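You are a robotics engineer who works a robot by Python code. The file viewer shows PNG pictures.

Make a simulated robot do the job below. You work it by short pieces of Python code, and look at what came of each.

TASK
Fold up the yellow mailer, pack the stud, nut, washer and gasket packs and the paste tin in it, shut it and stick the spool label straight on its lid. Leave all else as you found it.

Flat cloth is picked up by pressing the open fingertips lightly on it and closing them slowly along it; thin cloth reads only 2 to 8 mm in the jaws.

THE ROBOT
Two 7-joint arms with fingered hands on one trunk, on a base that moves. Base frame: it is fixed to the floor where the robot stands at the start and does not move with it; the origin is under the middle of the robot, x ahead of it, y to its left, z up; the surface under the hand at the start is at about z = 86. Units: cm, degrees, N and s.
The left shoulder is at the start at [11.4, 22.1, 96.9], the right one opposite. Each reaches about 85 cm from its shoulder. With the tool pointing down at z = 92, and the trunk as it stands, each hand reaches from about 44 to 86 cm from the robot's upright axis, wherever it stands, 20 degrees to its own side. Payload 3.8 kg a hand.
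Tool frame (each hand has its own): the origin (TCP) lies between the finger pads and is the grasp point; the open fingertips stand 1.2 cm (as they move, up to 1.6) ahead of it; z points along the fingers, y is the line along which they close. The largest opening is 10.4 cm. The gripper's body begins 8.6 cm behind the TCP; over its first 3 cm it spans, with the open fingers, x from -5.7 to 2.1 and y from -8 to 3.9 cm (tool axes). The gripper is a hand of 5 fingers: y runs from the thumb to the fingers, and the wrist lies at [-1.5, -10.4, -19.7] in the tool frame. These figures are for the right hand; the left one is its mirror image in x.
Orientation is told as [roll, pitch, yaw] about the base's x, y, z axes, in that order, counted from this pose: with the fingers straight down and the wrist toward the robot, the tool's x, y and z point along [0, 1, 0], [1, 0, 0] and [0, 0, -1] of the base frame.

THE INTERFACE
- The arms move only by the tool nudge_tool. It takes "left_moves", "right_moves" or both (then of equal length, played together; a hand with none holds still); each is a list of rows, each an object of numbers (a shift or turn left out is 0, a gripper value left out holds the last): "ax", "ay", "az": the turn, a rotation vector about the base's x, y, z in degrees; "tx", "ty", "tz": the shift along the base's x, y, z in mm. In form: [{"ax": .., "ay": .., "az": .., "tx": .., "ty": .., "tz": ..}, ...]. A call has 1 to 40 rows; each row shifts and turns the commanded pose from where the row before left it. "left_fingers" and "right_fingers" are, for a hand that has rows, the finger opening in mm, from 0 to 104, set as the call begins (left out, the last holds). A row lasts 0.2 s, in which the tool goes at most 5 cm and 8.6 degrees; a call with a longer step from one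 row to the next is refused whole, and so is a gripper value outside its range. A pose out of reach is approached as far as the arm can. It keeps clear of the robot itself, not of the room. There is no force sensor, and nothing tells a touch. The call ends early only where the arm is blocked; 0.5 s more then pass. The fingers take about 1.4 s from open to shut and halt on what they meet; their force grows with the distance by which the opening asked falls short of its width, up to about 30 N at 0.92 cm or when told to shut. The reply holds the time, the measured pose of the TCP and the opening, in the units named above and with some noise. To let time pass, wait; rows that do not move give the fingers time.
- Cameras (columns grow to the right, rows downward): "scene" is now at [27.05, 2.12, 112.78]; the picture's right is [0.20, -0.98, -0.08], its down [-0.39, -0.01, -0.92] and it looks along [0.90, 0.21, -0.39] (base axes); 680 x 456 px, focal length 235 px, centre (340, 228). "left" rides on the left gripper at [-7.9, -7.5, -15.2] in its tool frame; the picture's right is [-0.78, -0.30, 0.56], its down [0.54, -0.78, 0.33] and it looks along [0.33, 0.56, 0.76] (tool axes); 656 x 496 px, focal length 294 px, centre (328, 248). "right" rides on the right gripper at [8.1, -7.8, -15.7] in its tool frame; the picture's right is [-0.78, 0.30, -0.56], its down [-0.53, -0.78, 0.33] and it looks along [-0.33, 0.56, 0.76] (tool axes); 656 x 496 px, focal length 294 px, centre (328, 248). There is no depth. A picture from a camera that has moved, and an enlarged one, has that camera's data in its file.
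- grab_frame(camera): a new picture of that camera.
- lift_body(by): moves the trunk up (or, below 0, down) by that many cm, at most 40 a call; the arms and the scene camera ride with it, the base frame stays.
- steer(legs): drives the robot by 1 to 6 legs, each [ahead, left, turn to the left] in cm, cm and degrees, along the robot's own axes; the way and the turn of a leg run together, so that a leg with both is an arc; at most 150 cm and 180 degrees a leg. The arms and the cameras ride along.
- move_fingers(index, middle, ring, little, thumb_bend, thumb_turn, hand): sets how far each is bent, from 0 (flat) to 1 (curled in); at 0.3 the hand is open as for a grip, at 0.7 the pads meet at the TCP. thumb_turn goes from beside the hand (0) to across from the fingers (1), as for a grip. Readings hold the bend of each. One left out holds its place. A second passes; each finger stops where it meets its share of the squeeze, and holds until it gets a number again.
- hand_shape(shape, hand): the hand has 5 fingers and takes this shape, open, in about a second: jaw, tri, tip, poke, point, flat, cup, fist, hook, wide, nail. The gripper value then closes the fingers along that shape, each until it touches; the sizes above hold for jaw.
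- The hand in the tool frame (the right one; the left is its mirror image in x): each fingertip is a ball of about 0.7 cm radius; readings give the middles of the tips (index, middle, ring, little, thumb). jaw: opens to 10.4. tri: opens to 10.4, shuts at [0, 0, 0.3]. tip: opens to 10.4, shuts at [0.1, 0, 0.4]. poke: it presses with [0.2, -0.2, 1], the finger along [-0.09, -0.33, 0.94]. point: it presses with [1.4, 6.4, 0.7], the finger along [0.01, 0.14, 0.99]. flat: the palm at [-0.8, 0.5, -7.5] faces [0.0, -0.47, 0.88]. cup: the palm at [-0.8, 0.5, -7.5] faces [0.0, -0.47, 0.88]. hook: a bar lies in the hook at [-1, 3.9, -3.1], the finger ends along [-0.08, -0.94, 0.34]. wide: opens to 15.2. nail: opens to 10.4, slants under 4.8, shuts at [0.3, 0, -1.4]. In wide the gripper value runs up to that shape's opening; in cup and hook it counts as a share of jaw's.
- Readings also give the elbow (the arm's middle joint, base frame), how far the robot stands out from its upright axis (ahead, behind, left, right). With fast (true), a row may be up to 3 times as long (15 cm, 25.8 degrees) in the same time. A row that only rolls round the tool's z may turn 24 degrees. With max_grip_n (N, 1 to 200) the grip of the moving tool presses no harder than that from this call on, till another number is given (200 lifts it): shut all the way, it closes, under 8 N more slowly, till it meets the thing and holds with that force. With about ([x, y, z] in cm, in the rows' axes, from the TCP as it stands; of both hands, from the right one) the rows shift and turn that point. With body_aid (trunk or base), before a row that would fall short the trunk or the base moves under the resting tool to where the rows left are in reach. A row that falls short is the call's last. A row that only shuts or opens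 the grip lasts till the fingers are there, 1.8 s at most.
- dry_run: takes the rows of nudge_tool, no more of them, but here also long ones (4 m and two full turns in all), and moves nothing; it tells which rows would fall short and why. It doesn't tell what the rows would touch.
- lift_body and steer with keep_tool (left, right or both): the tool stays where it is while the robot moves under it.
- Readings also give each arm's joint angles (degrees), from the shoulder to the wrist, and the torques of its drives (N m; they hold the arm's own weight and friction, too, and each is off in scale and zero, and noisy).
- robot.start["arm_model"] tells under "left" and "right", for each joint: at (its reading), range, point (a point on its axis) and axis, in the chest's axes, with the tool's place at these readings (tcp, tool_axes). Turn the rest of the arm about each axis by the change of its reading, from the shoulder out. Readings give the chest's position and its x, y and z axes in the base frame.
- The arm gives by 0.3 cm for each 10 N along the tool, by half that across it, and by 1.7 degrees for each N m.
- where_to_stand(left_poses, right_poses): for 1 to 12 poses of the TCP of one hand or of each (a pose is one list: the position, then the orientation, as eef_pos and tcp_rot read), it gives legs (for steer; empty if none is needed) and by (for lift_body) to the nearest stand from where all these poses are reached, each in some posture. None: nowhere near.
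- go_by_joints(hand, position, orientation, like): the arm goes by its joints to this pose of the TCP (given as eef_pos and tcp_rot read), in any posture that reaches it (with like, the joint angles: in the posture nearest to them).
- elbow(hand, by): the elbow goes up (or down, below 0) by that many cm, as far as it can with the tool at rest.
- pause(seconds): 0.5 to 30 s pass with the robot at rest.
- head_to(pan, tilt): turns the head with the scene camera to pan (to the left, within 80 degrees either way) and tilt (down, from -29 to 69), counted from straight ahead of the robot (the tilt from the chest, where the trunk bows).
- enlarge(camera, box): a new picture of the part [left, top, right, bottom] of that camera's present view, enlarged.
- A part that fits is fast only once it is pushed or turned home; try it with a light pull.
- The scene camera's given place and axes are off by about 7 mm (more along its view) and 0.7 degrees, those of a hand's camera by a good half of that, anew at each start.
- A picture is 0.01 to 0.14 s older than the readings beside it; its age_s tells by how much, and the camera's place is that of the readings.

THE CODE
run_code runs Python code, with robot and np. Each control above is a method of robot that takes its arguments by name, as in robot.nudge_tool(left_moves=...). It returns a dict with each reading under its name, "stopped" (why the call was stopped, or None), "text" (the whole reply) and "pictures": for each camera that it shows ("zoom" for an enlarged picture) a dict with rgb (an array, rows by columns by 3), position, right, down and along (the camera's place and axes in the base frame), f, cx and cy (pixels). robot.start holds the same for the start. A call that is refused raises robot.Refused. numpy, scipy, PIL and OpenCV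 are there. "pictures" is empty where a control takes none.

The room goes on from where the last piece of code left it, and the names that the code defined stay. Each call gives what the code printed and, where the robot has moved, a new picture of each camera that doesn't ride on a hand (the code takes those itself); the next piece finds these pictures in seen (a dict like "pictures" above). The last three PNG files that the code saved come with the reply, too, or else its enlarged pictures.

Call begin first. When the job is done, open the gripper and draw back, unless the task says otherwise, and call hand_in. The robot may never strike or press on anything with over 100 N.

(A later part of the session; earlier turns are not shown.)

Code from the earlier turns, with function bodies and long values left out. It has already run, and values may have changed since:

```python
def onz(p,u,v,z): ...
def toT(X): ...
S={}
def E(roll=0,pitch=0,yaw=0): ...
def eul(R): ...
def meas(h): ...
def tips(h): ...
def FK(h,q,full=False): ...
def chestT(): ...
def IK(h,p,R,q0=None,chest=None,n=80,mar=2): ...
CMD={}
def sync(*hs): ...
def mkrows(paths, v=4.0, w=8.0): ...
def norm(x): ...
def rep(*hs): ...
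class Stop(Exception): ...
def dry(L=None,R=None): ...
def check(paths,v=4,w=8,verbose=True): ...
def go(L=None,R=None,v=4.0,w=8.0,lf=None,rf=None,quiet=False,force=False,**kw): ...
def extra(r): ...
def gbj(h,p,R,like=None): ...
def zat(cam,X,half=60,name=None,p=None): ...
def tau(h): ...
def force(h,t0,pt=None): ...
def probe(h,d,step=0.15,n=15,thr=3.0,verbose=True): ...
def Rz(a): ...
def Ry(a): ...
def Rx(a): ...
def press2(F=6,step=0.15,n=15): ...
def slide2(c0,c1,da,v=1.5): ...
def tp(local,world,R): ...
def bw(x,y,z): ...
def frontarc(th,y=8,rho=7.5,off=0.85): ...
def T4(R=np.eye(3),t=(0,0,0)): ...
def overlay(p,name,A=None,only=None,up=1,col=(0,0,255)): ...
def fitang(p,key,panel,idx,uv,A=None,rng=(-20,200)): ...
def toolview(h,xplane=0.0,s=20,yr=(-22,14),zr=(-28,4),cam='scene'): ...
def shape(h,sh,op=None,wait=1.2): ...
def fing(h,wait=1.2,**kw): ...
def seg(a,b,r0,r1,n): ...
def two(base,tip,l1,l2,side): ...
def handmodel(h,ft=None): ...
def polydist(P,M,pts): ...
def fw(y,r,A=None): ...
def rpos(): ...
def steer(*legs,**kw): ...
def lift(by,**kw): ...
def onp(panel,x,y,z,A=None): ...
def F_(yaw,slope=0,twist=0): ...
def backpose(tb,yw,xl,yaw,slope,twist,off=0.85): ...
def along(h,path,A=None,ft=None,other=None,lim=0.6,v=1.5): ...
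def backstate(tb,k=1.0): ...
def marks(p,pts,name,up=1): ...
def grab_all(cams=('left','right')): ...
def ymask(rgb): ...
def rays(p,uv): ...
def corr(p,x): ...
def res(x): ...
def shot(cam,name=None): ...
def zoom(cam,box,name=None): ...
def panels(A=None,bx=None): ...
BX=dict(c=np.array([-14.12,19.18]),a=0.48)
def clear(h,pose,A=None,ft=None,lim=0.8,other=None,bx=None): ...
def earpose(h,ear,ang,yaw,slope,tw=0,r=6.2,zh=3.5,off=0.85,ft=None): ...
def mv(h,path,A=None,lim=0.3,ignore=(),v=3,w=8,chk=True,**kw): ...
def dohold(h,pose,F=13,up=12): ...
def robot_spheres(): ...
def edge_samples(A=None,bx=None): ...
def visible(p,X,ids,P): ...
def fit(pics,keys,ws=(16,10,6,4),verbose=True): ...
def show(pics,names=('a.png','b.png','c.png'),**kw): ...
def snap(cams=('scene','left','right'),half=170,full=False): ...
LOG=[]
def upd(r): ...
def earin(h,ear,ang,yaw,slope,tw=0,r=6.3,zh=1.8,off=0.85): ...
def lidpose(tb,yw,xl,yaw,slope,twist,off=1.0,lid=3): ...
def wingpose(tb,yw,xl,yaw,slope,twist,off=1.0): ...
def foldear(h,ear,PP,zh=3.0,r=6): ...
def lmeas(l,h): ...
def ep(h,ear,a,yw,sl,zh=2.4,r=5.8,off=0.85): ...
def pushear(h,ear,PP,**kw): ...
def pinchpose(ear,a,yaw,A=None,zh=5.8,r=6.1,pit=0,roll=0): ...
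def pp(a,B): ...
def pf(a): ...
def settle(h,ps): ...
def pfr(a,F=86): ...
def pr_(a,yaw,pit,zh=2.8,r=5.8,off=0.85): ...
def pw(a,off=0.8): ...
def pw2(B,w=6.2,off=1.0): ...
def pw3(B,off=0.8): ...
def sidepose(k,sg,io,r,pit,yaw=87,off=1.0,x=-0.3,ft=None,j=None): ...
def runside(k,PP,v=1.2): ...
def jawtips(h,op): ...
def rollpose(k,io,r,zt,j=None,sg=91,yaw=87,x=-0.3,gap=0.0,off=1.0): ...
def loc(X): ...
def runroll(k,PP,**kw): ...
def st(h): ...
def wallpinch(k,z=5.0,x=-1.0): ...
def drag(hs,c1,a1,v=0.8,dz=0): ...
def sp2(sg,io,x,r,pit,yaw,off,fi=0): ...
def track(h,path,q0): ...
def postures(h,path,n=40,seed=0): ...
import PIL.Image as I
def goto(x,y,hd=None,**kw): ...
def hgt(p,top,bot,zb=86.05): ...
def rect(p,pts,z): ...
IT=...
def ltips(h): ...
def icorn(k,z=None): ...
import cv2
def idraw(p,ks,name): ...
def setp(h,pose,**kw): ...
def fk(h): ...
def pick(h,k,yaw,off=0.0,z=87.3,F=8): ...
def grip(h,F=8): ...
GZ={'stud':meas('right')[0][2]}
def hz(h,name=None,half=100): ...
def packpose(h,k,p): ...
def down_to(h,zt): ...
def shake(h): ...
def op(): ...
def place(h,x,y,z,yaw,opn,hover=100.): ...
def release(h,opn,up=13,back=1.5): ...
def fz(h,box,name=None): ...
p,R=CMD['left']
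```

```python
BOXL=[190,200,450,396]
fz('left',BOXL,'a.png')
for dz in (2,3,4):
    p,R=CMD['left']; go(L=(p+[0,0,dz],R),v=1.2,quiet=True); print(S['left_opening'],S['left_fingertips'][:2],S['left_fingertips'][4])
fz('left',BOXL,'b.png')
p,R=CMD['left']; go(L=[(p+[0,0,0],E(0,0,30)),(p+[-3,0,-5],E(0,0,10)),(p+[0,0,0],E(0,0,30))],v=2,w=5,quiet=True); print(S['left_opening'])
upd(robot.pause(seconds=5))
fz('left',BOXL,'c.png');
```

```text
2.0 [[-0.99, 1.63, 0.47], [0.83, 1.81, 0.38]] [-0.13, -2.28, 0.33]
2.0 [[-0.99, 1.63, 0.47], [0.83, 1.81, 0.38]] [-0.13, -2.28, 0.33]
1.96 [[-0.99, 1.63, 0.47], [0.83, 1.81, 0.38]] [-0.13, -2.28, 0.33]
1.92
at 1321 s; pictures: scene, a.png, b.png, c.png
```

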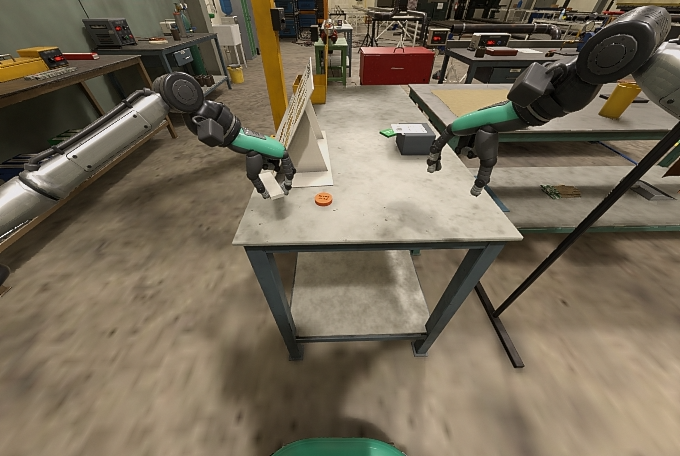

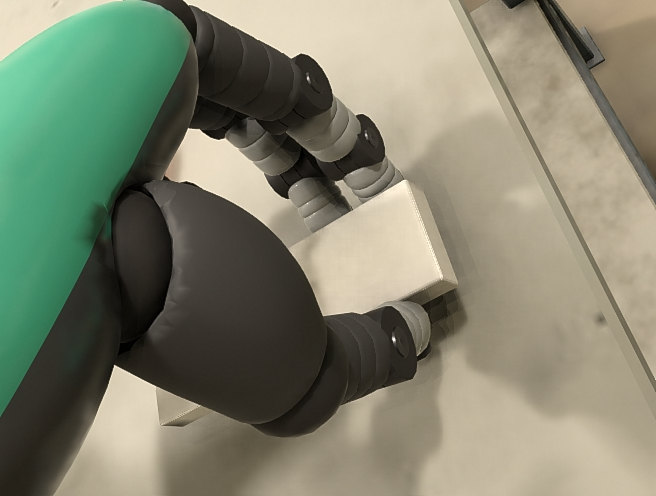

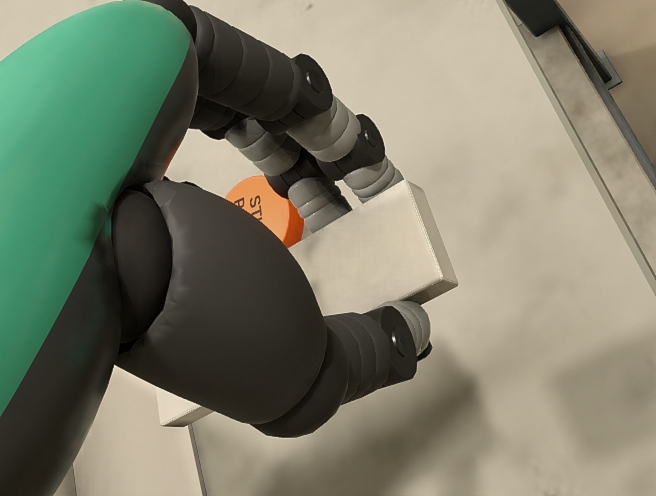

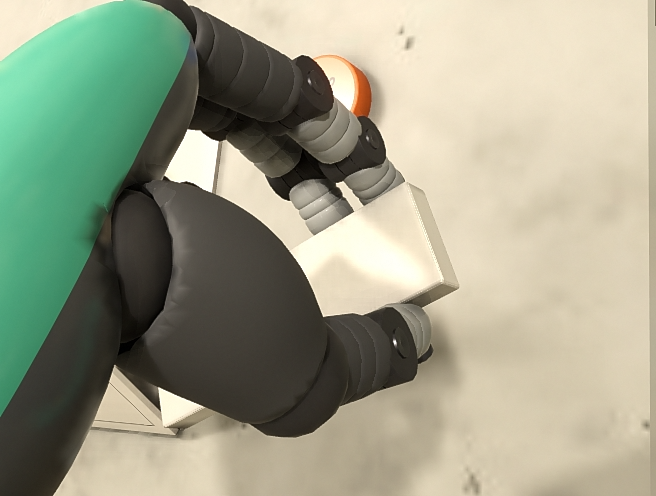

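```python
sync('left','right'); c,hd=rpos(); p,R=CMD['left']
go(L=[(p+[-2,-4,2],R),(np.array([c[0]-26,c[1]+50,103.]),E(0,0,50))],v=1.5,w=4); print(op())
mv('right',[(np.r_[IT['tin']['c']+[4,-4],100.],E(0,0,125)),(np.r_[IT['tin']['c'],93.],E(0,0,125))],v=3,chk=False)
pick('right','tin',125,off=0.0,z=87.25)
down_to('right',86.72)
hz('right','a.png'); zat('scene',meas('right')[0],45,'b.png'); print(op())
```

```text
left p [ -25.78 -110.62  102.89] eul [-0. -0. 50.] err [-0.09 -0.1  -0.11] [ 0.  -0.4 -0.2] open 1.94 q [ 71.  75. -45. 111.  93. -72.  -5.]
(1.94, 7.54)
right p [ -2.67 -91.76  87.36] eul [ -0.   0. 125.] err [-0.03 -0.28  0.11] [ 0.2 -0.2  0.1] open 7.54 q [ 81.   2. -66.  44.  61. -56.   1.]
tips z [86.98 87.02 92.9  93.63 87.08]
tips z [86.84 86.83 92.75 93.48 86.91]
(1.86, 7.53)
at 1331 s; pictures: scene, a.png, b.png
```

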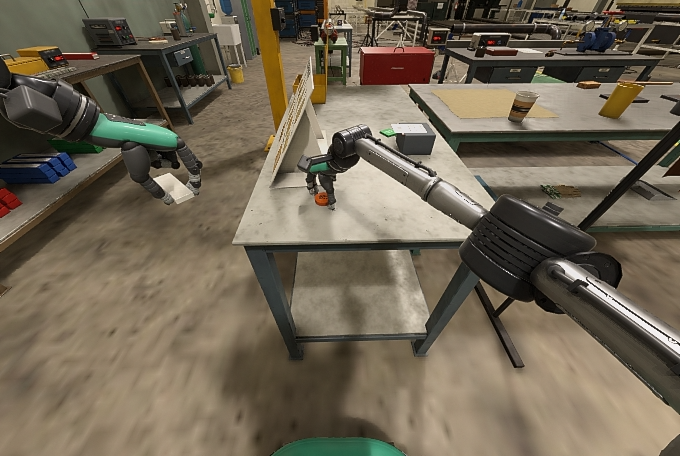

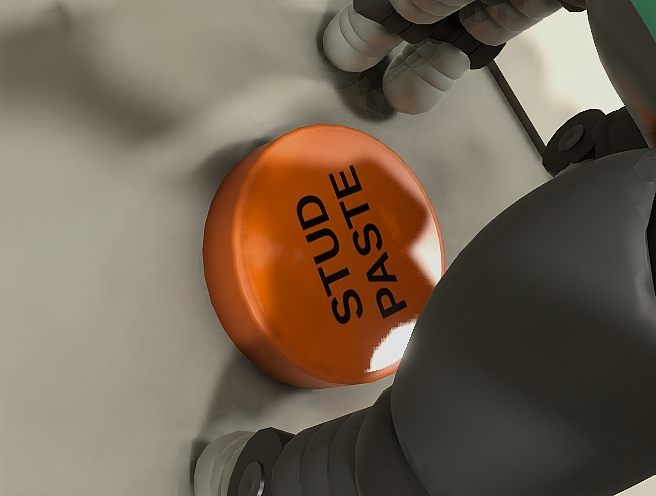

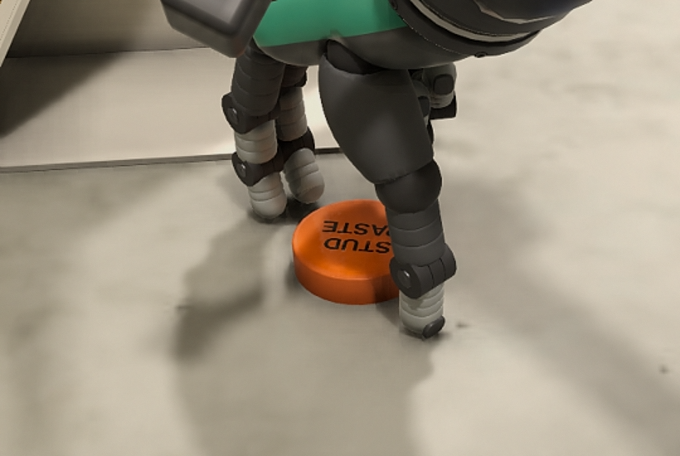

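```python
p,R=CMD['right']; go(R=(p+[0,0.15,-0.17],R),v=0.3,force=True); upd(robot.pause(seconds=0.5)); print(tips('right')[:,2])
grip('right',20); GZ['tin']=meas('right')[0][2]; print(tips('right')[:,2])
for dz in (1.5,2,4):
    p,R=CMD['right']; go(R=(p+[0,0,dz],R),v=0.8,quiet=True); print(op(),S['right_fingertips'][:2],S['right_fingertips'][4])
shake('right')
hz('right','a.png'); zat('scene',meas('right')[0],40,'b.png'); fz('left',BOXL,'c.png');
```

```text
right p [ -2.76 -91.46  87.12] eul [ -0.  -0. 125.] err [-0.12 -0.13  0.3 ] [0.6 0.  0.1] open 7.52 q [ 81.   2. -66.  43.  61. -55.   1.]
[86.74 86.72 92.61 93.33 86.76]
right p [ -2.75 -91.47  87.12] eul [ -0.  -0. 125.] err [-0.11 -0.14  0.29] [0.2 0.  0.2] open 6.41 q [ 81.   2. -66.  43.  61. -55.   0.]
open 4.38 [[0.86, 2.52, 0.42], [-0.83, 2.59, 0.39], [-2.46, -0.73, -5.52], [-3.57, -0.9, -6.24], [-0.0, -3.4, 0.28]]
[86.76 86.79 92.69 93.41 86.88]
(1.86, 3.79) [[0.9, 2.38, 0.44], [-0.88, 2.51, 0.41]] [0.08, -3.24, 0.28]
(1.86, 3.79) [[0.9, 2.38, 0.44], [-0.88, 2.51, 0.41]] [0.08, -3.24, 0.28]
(1.86, 3.79) [[0.9, 2.38, 0.44], [-0.88, 2.51, 0.41]] [0.08, -3.24, 0.28]
3.7 [[0.9, 2.38, 0.44], [-0.87, 2.57, 0.4], [-2.55, -0.41, -6.56], [-3.71, -0.57, -6.97], [0.0, -3.15, 0.27]]
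at 1343 s; pictures: scene, a.png, b.png, c.png
```

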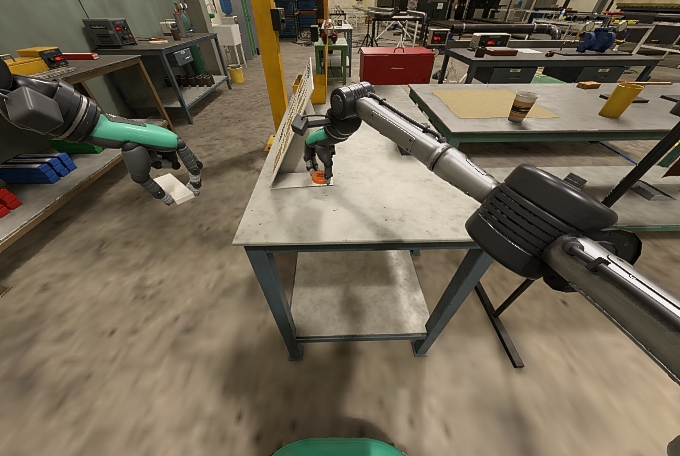

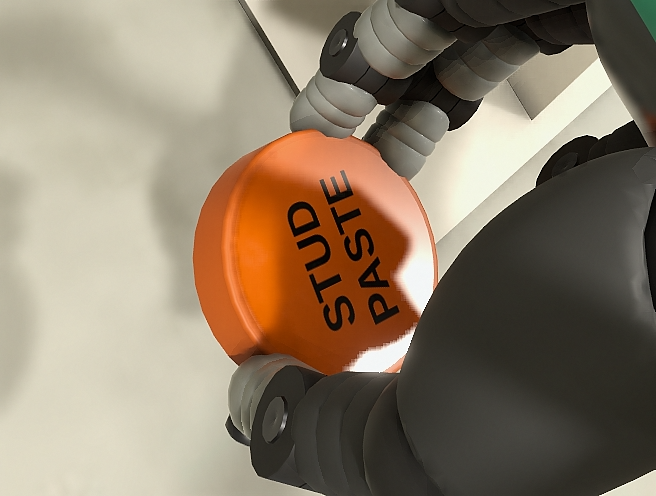

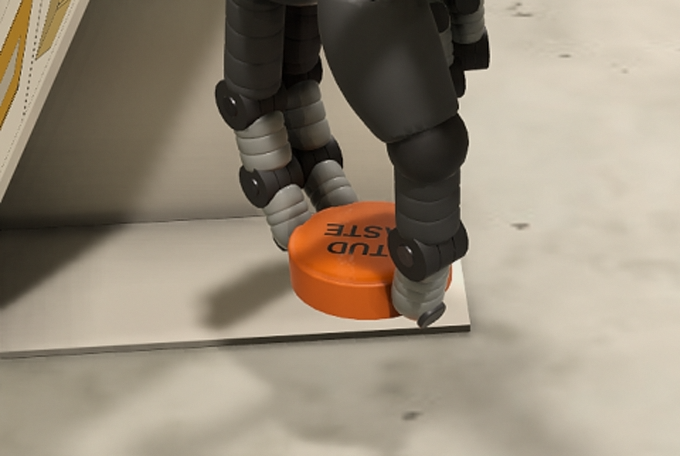

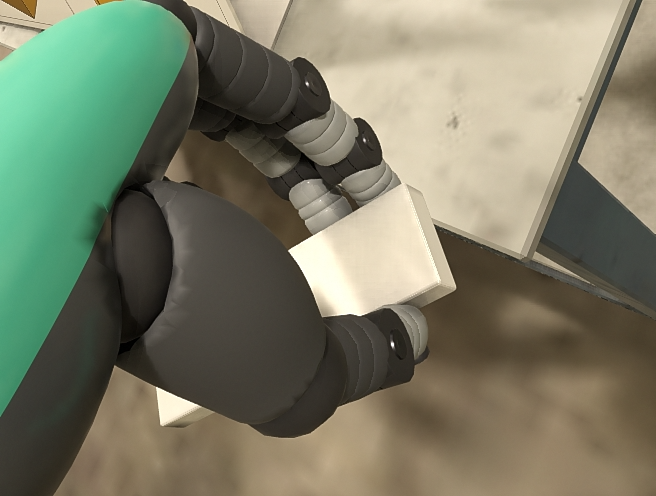

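```python
sync('left','right'); c,hd=rpos(); p,R=CMD['right']
go(R=[(p+[4,-6,4],R),(np.array([c[0]+18,c[1]+51,104.]),E(0,0,120))],v=2,w=4); print(op())
goto(-92,-161); print(op())
goto(-92,-50,0); print(op())
goto(-92,8,0); print(op())
goto(-70,8,0); print(op())
pics=snap(['scene']); fit(pics,['x','y','a']); show(pics)
fz('left',BOXL,'b.png'); hz('right','c.png');
```

```text
right p [  18.45 -109.49  104.14] eul [  0.   0. 120.] err [0.14 0.03 0.14] [0.  0.  0.3] open 3.71 q [ 80.  58. -52. 113.  77. -79.  19.]
(2.0, 3.71)
None [] (array([ -92.23, -160.85]), 88.3)
(1.94, 3.68)
None [] (array([ -91.96, -160.93]), 0.3)
None [] (array([-91.31, -51.77]), -0.5)
(1.94, 3.59)
None [] (array([-91.33,   7.65]), -0.8)
(1.92, 3.63)
None [] (array([-91.35,   7.48]), 0.3)
None [] (array([-69.95,   8.03]), -0.1)
(1.88, 3.67)
fit [-12.35   7.95] -0.37 {} res 0.55
at 1370 s; pictures: scene, a.png, b.png, c.png
```

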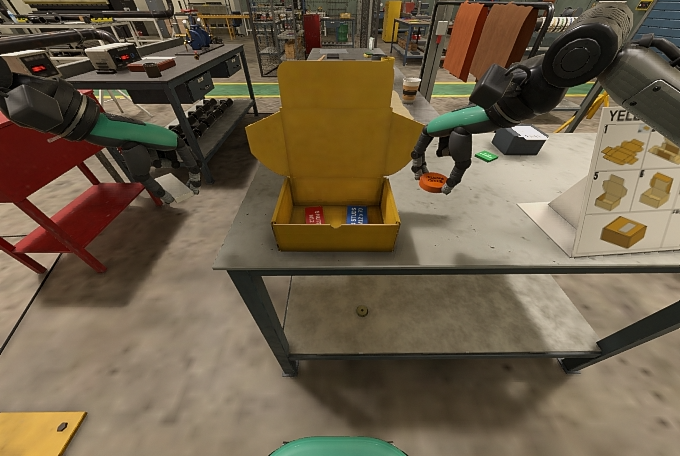

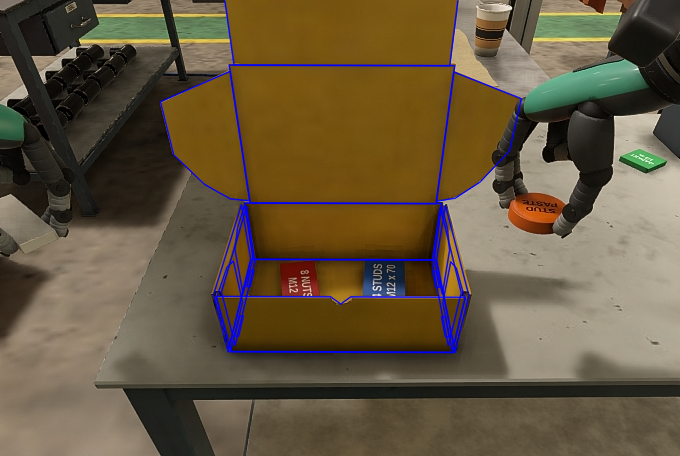

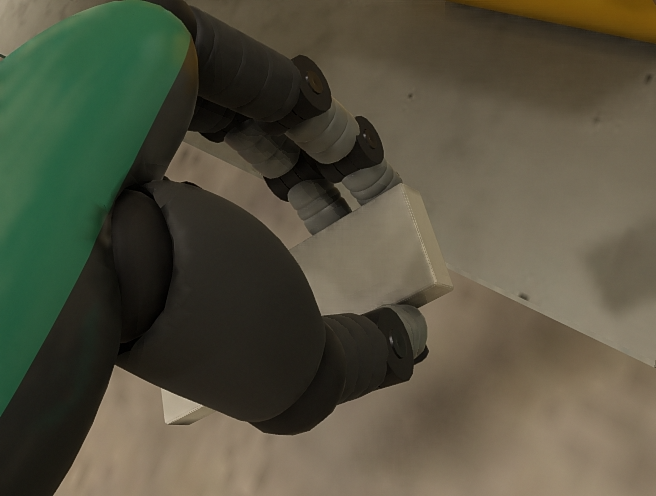

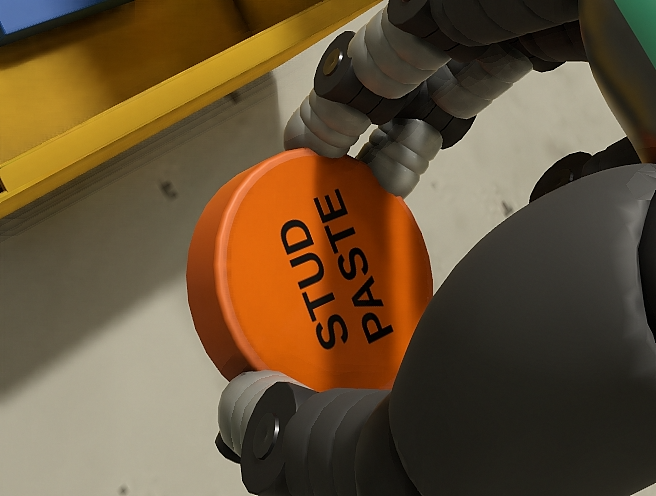

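```python
sync('left','right')
p,R=CMD['right']; go(R=(p+[-2,-4,0],R),v=2)
RL=E(0,0,-90+BX['a'])
mv('left',[(bw(-4,4,103),E(0,0,-70)),(bw(-3.5,0.3,99),RL)],v=2,w=4); upd(robot.pause(seconds=0.5))
zl=zat('left',bw(-1,0,87),150,'a.png'); print(op())
zat('scene',bw(0,0,90),75,'b.png');
```

```text
right p [-20.84 -13.24 104.  ] eul [ 0. -0. 31.] err [-0.06  0.04 -0.08] [ 0.1 -0.2  0. ] open 3.67 q [ 76.  66. -49. 117.  82. -77.  15.]
(1.91, 3.67)
at 1375 s; pictures: scene, a.png, b.png
```

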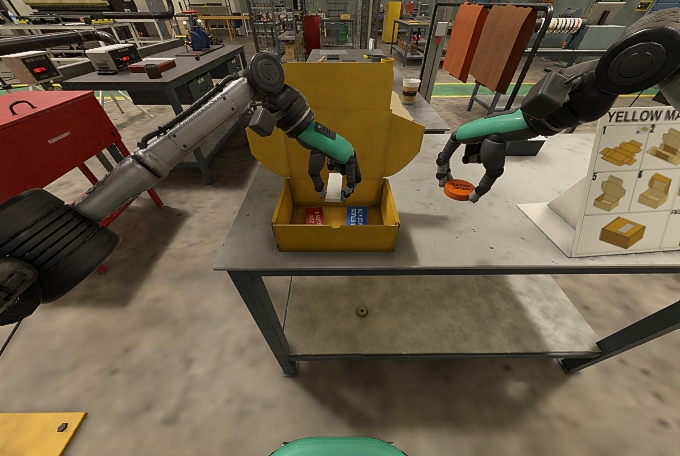

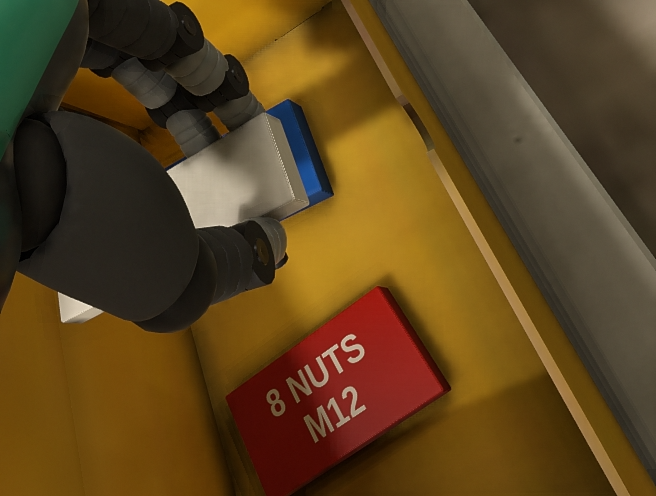

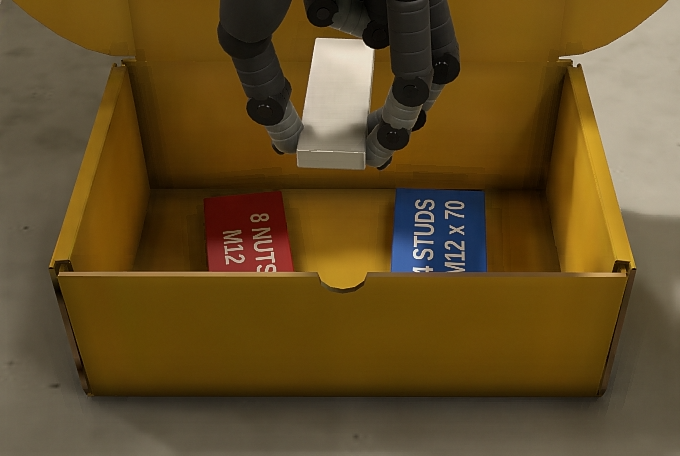

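```python
for nm,z,pts in (('nut',87.45,[(226,397),(379,286),(445,389)]),('stud',87.73,[(290,99),(324,189)])):
    print(nm,[np.round(loc(onz(zl,u,v,z))[:2],2).tolist() for u,v in pts])
pT=meas('left')[0]
print('wash',[np.round(loc(onz(zl,u,v,pT[2]+0.05))[:2],2).tolist() for u,v in [(266,112),(299,200),(58,293)]],loc(pT))
for x in (-4.0,):
    print(clear('left',(bw(x,0.5,87.45),RL),lim=1.0))
```

```text
nut [[6.27, 3.9], [-2.68, 2.47], [-3.42, 6.87]]
stud [[-2.48, -7.41], [-2.24, -2.37]]
wash [[-5.49, -0.97], [-5.41, 1.99], [4.08, 0.63]] [-3.39  0.31 12.85]
{'base:midT': -0.0, 'base:thT': 0.0, 'base:idxT': -0.0, 'table:midT': 0.3, 'table:idxT': 0.3, 'table:thT': 0.3, 'base:mid': 0.7, 'base:idx': 0.8, 'base:th': 1.0}
at 1375 s; pictures: none, as the robot has not moved
```

```python
RL=E(0,0,-85+BX['a'])
mv('left',[(bw(-4.0,-0.1,91.5),RL)],v=1.5,w=3)
settle('left',(bw(-4.0,-0.1,91.5),RL)); p,R=CMD['left']
go(L=(p+[0,0,-3.2],R),v=0.8); upd(robot.pause(seconds=0.5))
zat('left',bw(-1,0,87),130,'a.png')
d=87.55-meas('left')[0][2]; go(L=(CMD['left'][0]+[0,0,d],R),v=0.3); upd(robot.pause(seconds=0.5)); print(tips('left')[:,2])
release('left',40,back=0)
zl=zat('left',bw(-1,0,87),150,'b.png');
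```

```text
left p [-16.35   7.83  88.45] eul [ -0.  -0. -86.] err [ 0.   -0.06  0.15] [-0.1  0.1 -0.2] open 1.88 q [ 72.  26. -62.  81.  87. -72. -40.]
left p [-16.44   7.86  87.6 ] eul [  0.  -0. -86.] err [-0.09 -0.02  0.23] [-0.1 -0.  -0.2] open 1.88 q [ 72.  26. -64.  81.  88. -70. -41.]
[87.17 87.17 94.16 94.5  87.24]
left p [-16.42   7.86  87.55] eul [  0.  -0. -86.] err [-0.07 -0.02  0.17] [-0.1 -0.  -0.2] open 4.09 q [ 72.  26. -64.  80.  88. -70. -41.]
left p [-16.32   7.93 100.79] eul [  0.  -0. -86.] err [0.03 0.05 0.42] [-0.1 -0.  -0.2] open 4.03 q [ 84.  24. -58.  81.  93. -81. -34.]
at 1385 s; pictures: scene, a.png, b.png
```

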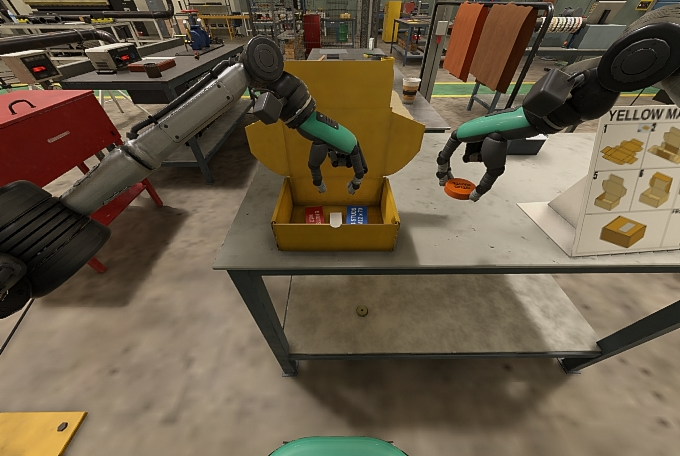

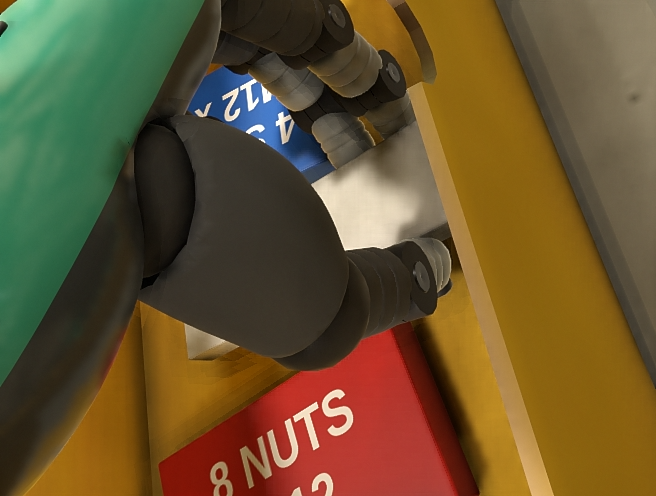

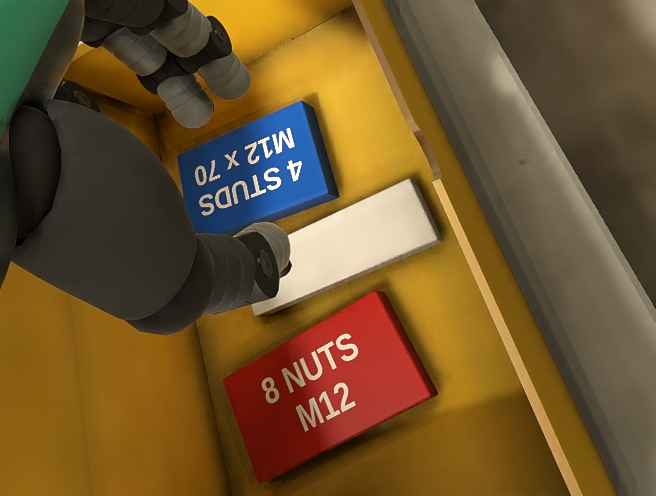

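```python
c,hd=rpos()
mv('left',[(np.array([c[0]+50,c[1]+22,104.]),E(0,0,-30))],v=3)
RR=E(0,0,90+BX['a'])
print(clear('right',(bw(-5.1,-5.0,87.5),RR),lim=1.0))
mv('right',[(bw(-5,-6,104),E(0,0,70)),(bw(-5,-5.0,99),RR),(bw(-5.15,-5.0,91.5),RR)],v=2,w=4)
settle('right',(bw(-5.15,-5.0,91.5),RR)); p,R=CMD['right']
go(R=(p+[0,0,-2.2],R),v=0.8); upd(robot.pause(seconds=0.5))
zr=zat('right',bw(-3,-5,87.5),130,'a.png'); print(op(),loc(meas('right')[0]))
```

```text
{'base:idxT': 0.1, 'base:midT': 0.2, 'base:thT': 0.2, 'table:idxT': 0.4, 'table:midT': 0.5, 'table:thT': 0.5, 'base:idx': 0.9, 'base:mid': 0.9}
right p [-17.48   3.11  89.2 ] eul [ 0. -0. 90.] err [ 0.06  0.12 -0.1 ] [ 0.2  0.3 -0. ] open 0.0 q [ 70.  32. -59.  84.  92. -76. -47.]
(4.03, 0.0) [-5.1  -4.89  3.01]
at 1394 s; pictures: scene, a.png
```

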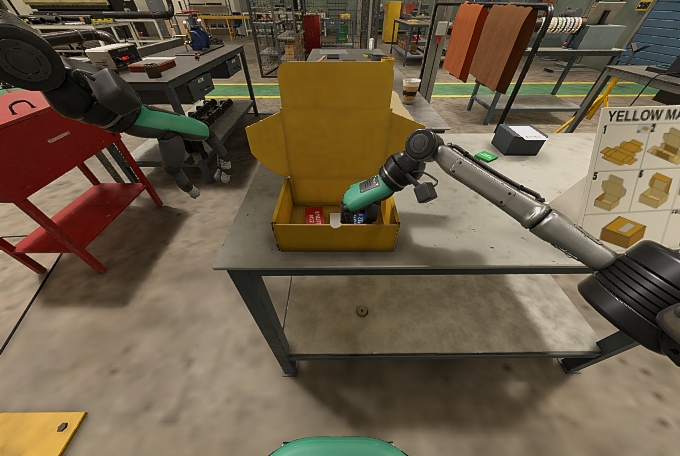

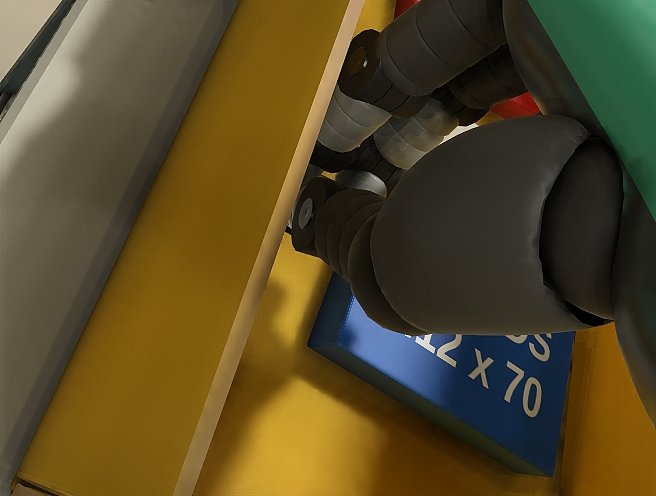

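```python
for l in LOG[-16:]: print(l['t'],np.round(toT(np.array(l['right_eef_pos'])),1),l['right_opening'],l['right_fingertips'][0],l['right_fingertips'][1],l['right_fingertips'][4])
p,R=CMD['right']
go(R=(p+[1,0,11],R),v=2); upd(robot.pause(seconds=0.5))
q=shot('right'); I.fromarray(q['rgb']).save('a.png')
q=shot('left'); I.fromarray(q['rgb']).save('b.png')
```

```text
1375.3 [-20.8 -13.2 104. ] 3.67 [0.92, 2.34, 0.32] [-0.97, 2.49, 0.29] [0.03, -3.21, 0.21]
1376.8 [-20.8 -13.1 104. ] 3.67 [0.92, 2.34, 0.32] [-0.97, 2.49, 0.29] [0.03, -3.21, 0.21]
1377.4 [-20.8 -13.2 104. ] 3.67 [0.92, 2.34, 0.32] [-0.97, 2.49, 0.29] [0.03, -3.21, 0.21]
1378.7 [-20.8 -13.1 104. ] 3.67 [0.92, 2.34, 0.32] [-0.97, 2.49, 0.29] [0.03, -3.21, 0.21]
1379.2 [-20.8 -13.2 104. ] 3.67 [0.92, 2.34, 0.32] [-0.97, 2.49, 0.29] [0.03, -3.21, 0.21]
1380.3 [-20.8 -13.2 104. ] 3.67 [0.92, 2.34, 0.32] [-0.97, 2.49, 0.29] [0.03, -3.21, 0.21]
1380.8 [-20.8 -13.2 104. ] 3.67 [0.92, 2.34, 0.32] [-0.97, 2.49, 0.29] [0.03, -3.21, 0.21]
1382.1 [-20.8 -13.2 104. ] 3.67 [0.92, 2.34, 0.32] [-0.97, 2.49, 0.29] [0.03, -3.21, 0.21]
1383.1 [-20.8 -13.2 104. ] 3.67 [0.92, 2.34, 0.32] [-0.97, 2.49, 0.29] [0.03, -3.21, 0.21]
1384.1 [-20.9 -13.2 104. ] 3.67 [0.92, 2.34, 0.32] [-0.97, 2.49, 0.29] [0.03, -3.21, 0.21]
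1385.4 [-20.9 -13.2 104. ] 3.67 [0.92, 2.34, 0.32] [-0.97, 2.49, 0.29] [0.03, -3.21, 0.21]
1387.5 [-20.8 -13.2 104. ] 3.67 [0.92, 2.34, 0.32] [-0.97, 2.49, 0.29] [0.03, -3.21, 0.21]
1391.8 [-17.8   3.   91.5] 0.0 [0.76, 0.23, 0.4] [-1.07, 0.21, 0.22] [-0.09, -0.01, 0.13]
1392.4 [-17.5   3.   91.4] 0.0 [0.76, 0.23, 0.4] [-1.07, 0.21, 0.22] [-0.09, -0.01, 0.13]
1393.4 [-17.5   3.1  89.2] 0.0 [0.76, 0.23, 0.4] [-1.07, 0.21, 0.22] [-0.09, -0.01, 0.13]
1393.9 [-17.5   3.1  89.2] 0.0 [0.76, 0.23, 0.4] [-1.07, 0.21, 0.22] [-0.09, -0.01, 0.13]
right p [-16.27   3.1  100.31] eul [ 0. -0. 90.] err [0.27 0.12 0.01] [ 0.2  0.3 -0. ] open 0.0 q [ 82.  29. -56.  81.  97. -85. -42.]
at 1398 s; pictures: scene, a.png, b.png
```

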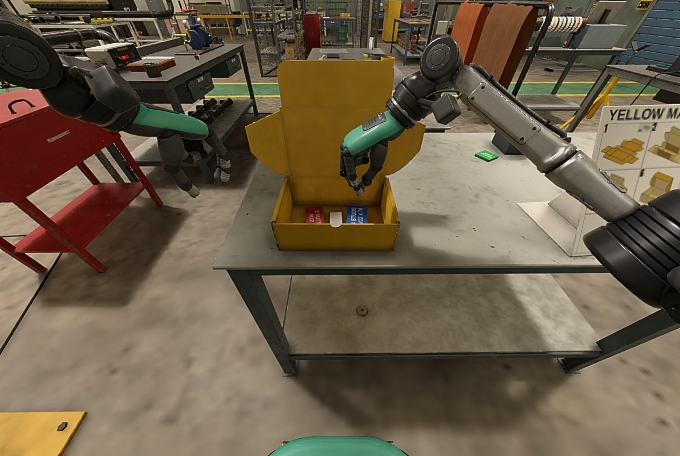

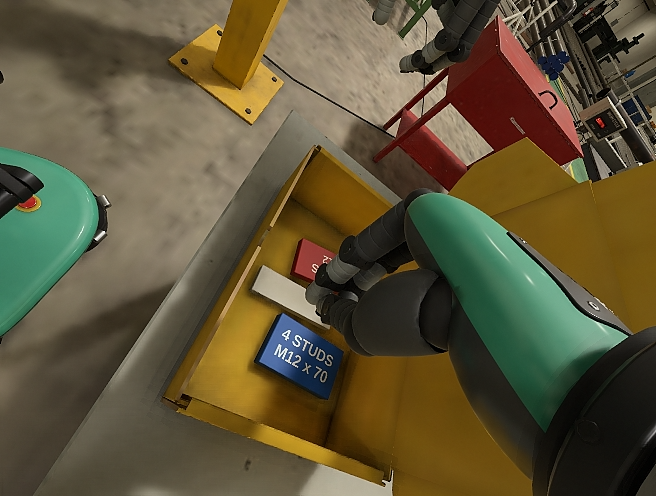

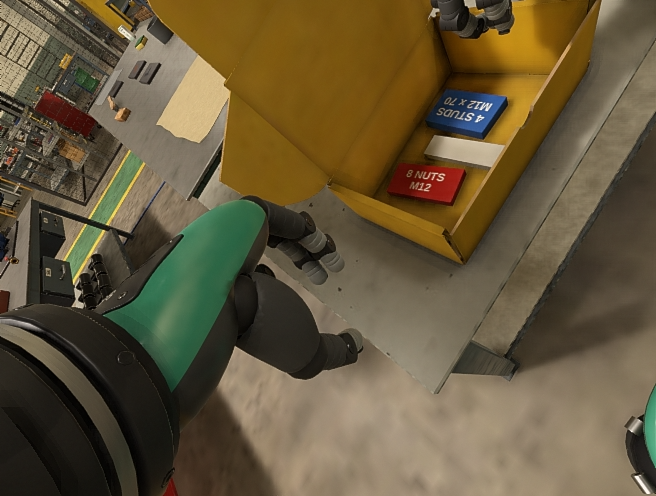

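```python
c,hd=rpos()
mv('right',[(np.array([c[0]+50,c[1]-18,108.]),E(0,0,30))],v=3)
def findo(p):
    im=p['rgb'].astype(float); r,g,b=im[...,0],im[...,1],im[...,2]
    m=(r>110)&(g/r>0.3)&(g/r<0.6)&(b/r<0.3)
    n,lab,stt,cen=cv2.connectedComponentsWithStats(m.astype(np.uint8))
    return [(np.round(cen[i]).tolist(),int(stt[i,4])) for i in range(1,n) if stt[i,4]>3][:15]
PP=[]
for pan,tilt,nm in ((0,62,'a.png'),(-45,55,'b.png'),(40,55,'c.png')):
    upd(robot.head_to(pan=pan,tilt=tilt)); p=shot('scene'); PP.append(p); I.fromarray(p['rgb']).save(nm); print(pan,findo(p))
upd(robot.head_to(pan=-10,tilt=40))
```

```text
code182:5: RuntimeWarning: divide by zero encountered in divide
  m=(r>110)&(g/r>0.3)&(g/r<0.6)&(b/r<0.3)
code182:5: RuntimeWarning: invalid value encountered in divide
  m=(r>110)&(g/r>0.3)&(g/r<0.6)&(b/r<0.3)
0 [([22.0, 90.0], 22), ([8.0, 109.0], 33), ([2.0, 119.0], 21)]
-45 []
40 [([264.0, 78.0], 13), ([252.0, 87.0], 4), ([511.0, 151.0], 4)]
at 1406 s; pictures: scene, a.png, b.png, c.png
```

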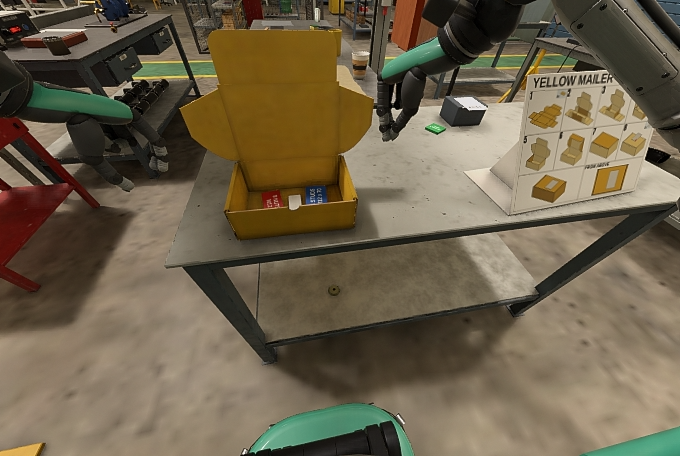

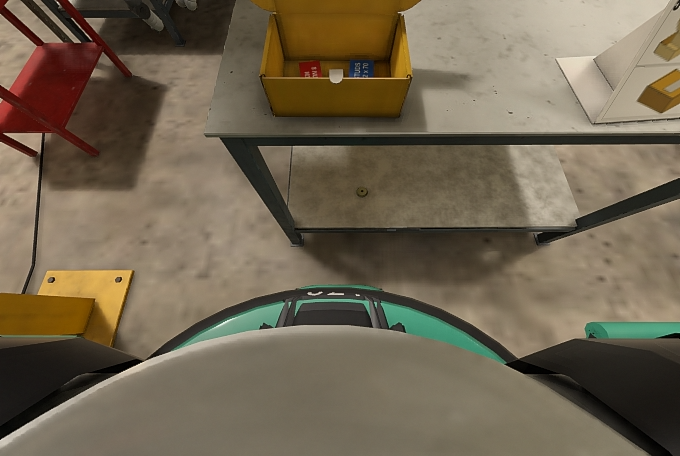

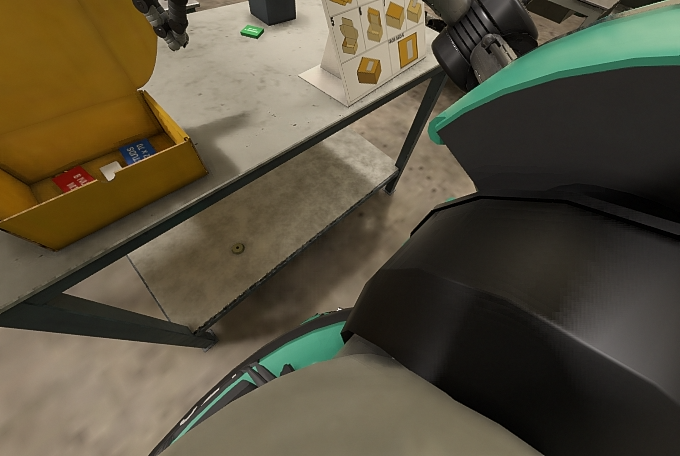

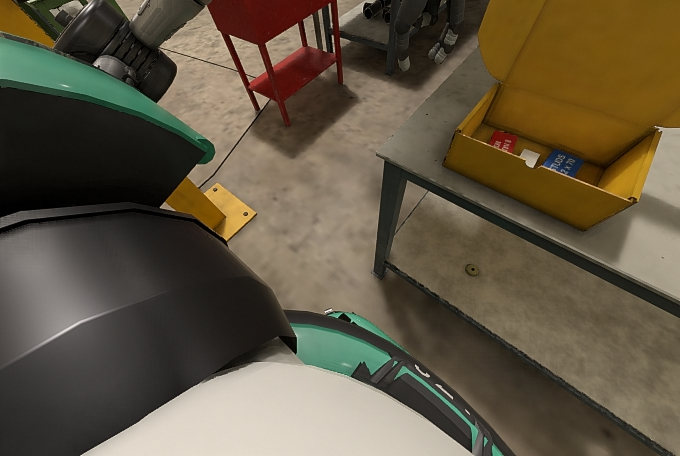

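```python
def findo(p):
    im=p['rgb'].astype(float)+1; r,g,b=im[...,0],im[...,1],im[...,2]
    m=(r>70)&(g/r>0.3)&(g/r<0.6)&(b/r<0.3)
    n,lab,stt,cen=cv2.connectedComponentsWithStats(m.astype(np.uint8))
    return [(np.round(cen[i]).tolist(),int(stt[i,4])) for i in range(1,n) if stt[i,4]>3][:15]
sync('left','right'); c,hd=rpos()
q=shot('right'); I.fromarray(q['rgb']).save('a.png'); print(findo(q))
mv('right',[(np.array([c[0]+42,c[1]-35,104.]),E(0,15,70))],v=3)
q=shot('right'); I.fromarray(q['rgb']).save('b.png'); print(findo(q))
mv('left',[(np.array([c[0]+42,c[1]+35,104.]),E(0,15,-70))],v=3)
q=shot('left'); I.fromarray(q['rgb']).save('c.png'); print(findo(q))
```

```text
[([561.0, 38.0], 34), ([581.0, 41.0], 8), ([574.0, 45.0], 53), ([572.0, 51.0], 8), ([223.0, 138.0], 38), ([179.0, 138.0], 89), ([194.0, 143.0], 6), ([198.0, 149.0], 12), ([202.0, 156.0], 15), ([625.0, 180.0], 7), ([640.0, 203.0], 7), ([644.0, 201.0], 10), ([635.0, 205.0], 7), ([629.0, 234.0], 1045), ([264.0, 239.0], 26)]
[([477.0, 7.0], 5), ([482.0, 10.0], 9), ([386.0, 39.0], 5), ([417.0, 56.0], 85), ([410.0, 59.0], 11), ([382.0, 60.0], 8), ([408.0, 64.0], 4), ([410.0, 68.0], 7), ([420.0, 68.0], 4)]
[([198.0, 34.0], 9), ([213.0, 44.0], 18), ([227.0, 50.0], 116), ([230.0, 57.0], 5), ([244.0, 62.0], 6), ([254.0, 123.0], 101), ([284.0, 116.0], 12), ([276.0, 123.0], 34), ([4.0, 126.0], 4), ([258.0, 125.0], 6), ([262.0, 126.0], 5), ([250.0, 131.0], 4), ([256.0, 133.0], 24), ([245.0, 138.0], 6), ([569.0, 189.0], 46)]
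at 1411 s; pictures: scene, a.png, b.png, c.png
```

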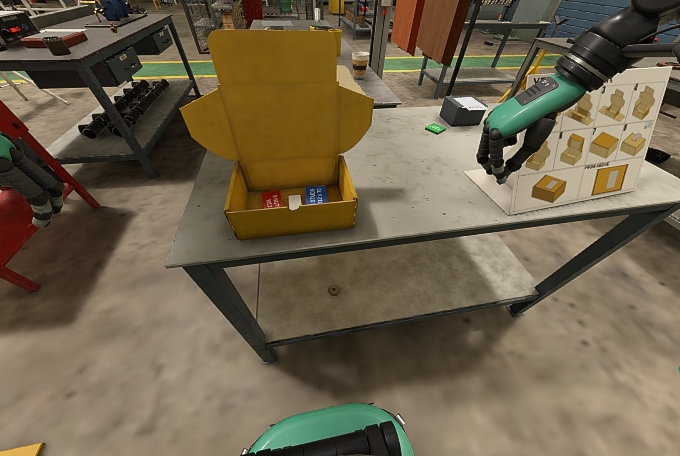

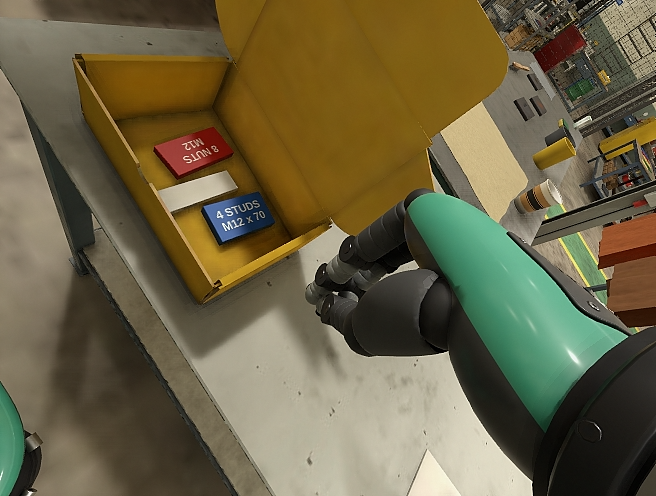

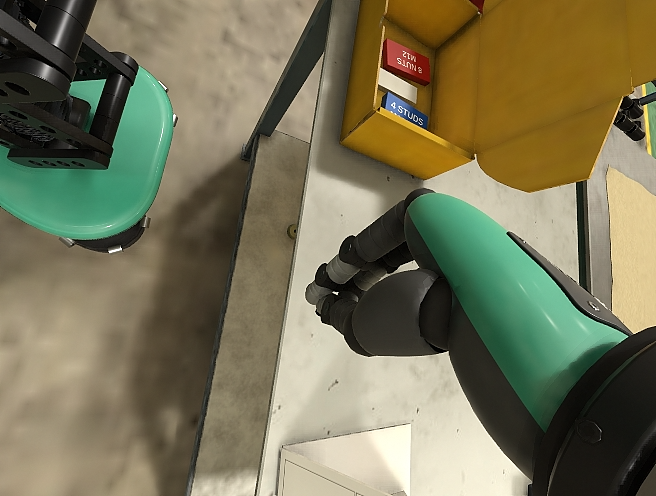

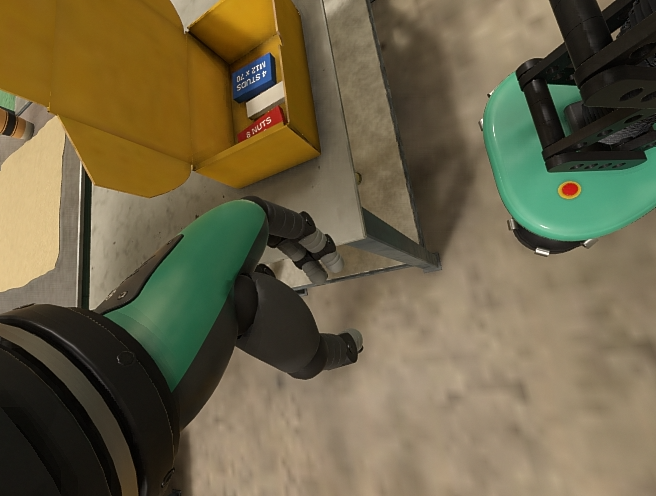

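```python
c,hd=rpos()
mv('right',[(np.array([c[0]+36,c[1]-38,106.]),E(0,0,0)),(np.array([c[0]+22,c[1]-55,106.]),E(0,0,-85))],v=3)
q=shot('right'); I.fromarray(q['rgb']).save('a.png'); print(findo(q)); Q1=q
mv('left',[(np.array([c[0]+36,c[1]+36,106.]),E(0,0,0)),(np.array([c[0]+34,c[1]+40,106.]),E(0,0,85))],v=3)
q=shot('left'); I.fromarray(q['rgb']).save('b.png'); print(findo(q)); Q2=q
print(S['right_joint angles'],S['left_joint angles'],S['stands out'])
```

```text
[([556.0, 2.0], 39), ([524.0, 211.0], 4)]
[([428.0, 12.0], 55), ([450.0, 4.0], 19), ([455.0, 6.0], 20), ([502.0, 3.0], 5), ([465.0, 8.0], 4), ([495.0, 11.0], 9), ([452.0, 12.0], 4), ([486.0, 20.0], 8), ([462.0, 45.0], 238), ([431.0, 24.0], 5), ([474.0, 28.0], 12), ([436.0, 26.0], 4), ([442.0, 29.0], 7), ([448.0, 33.0], 4), ([474.0, 68.0], 6)]
[77.7, 137.8, -55.4, 135.0, 78.0, -90.7, 86.1] [23.1, 105.2, 4.9, 133.7, 83.0, -114.7, 120.2] [37.2, 37.7, 57.8, 59.7]
at 1420 s; pictures: scene, a.png, b.png
```

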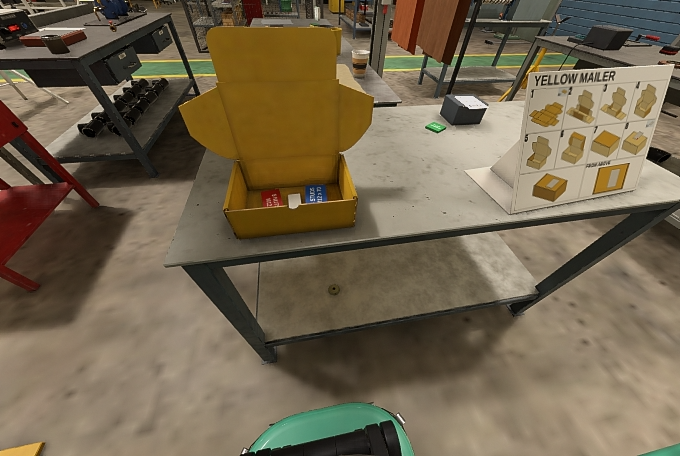

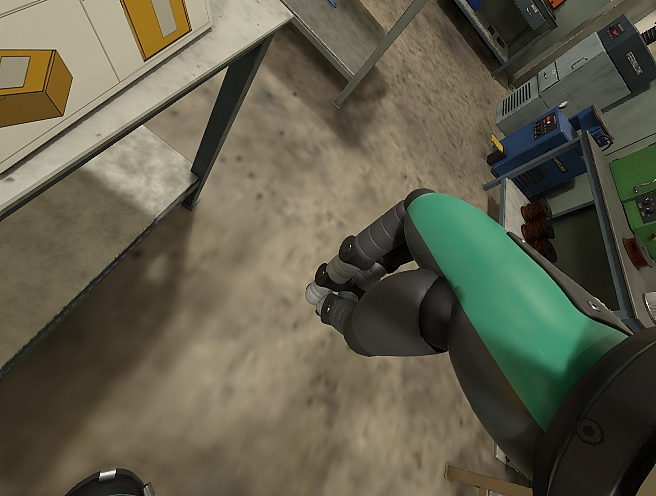

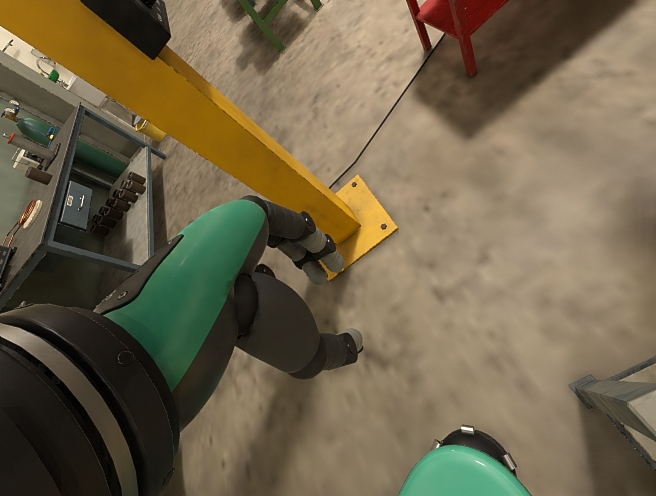

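```python
c,hd=rpos()
mv('left',[(np.array([c[0]+38,c[1]+34,106.]),E(0,0,0)),(np.array([c[0]+46,c[1]+30,104.]),E(0,0,-20))],v=3)
mv('right',[(np.array([c[0]+36,c[1]-38,106.]),E(0,0,-20)),(np.array([-20,-8,105.]),E(0,0,-30)),(np.array([-15,0,104.]),E(0,0,-55))],v=3)
q=shot('right'); I.fromarray(q['rgb']).save('a.png'); print(findo(q),q['position']); Q1=q
print(S['right_joint angles'],S['left_joint angles'])
```

```text
[([476.0, 12.0], 4), ([647.0, 170.0], 4), ([241.0, 230.0], 5), ([218.0, 258.0], 8), ([225.0, 265.0], 8), ([224.0, 279.0], 154), ([74.0, 332.0], 6), ([95.0, 393.0], 1255), ([31.0, 370.0], 4), ([55.0, 373.0], 88), ([79.0, 371.0], 11), ([72.0, 374.0], 6), ([40.0, 381.0], 47), ([74.0, 382.0], 6), ([25.0, 389.0], 123)] [-12.9   10.18 119.31]
[111.9, 20.1, -92.2, 86.9, 69.7, -111.4, 114.6] [52.9, 83.9, -26.6, 121.1, 86.4, -72.1, 15.4]
at 1428 s; pictures: scene, a.png
```

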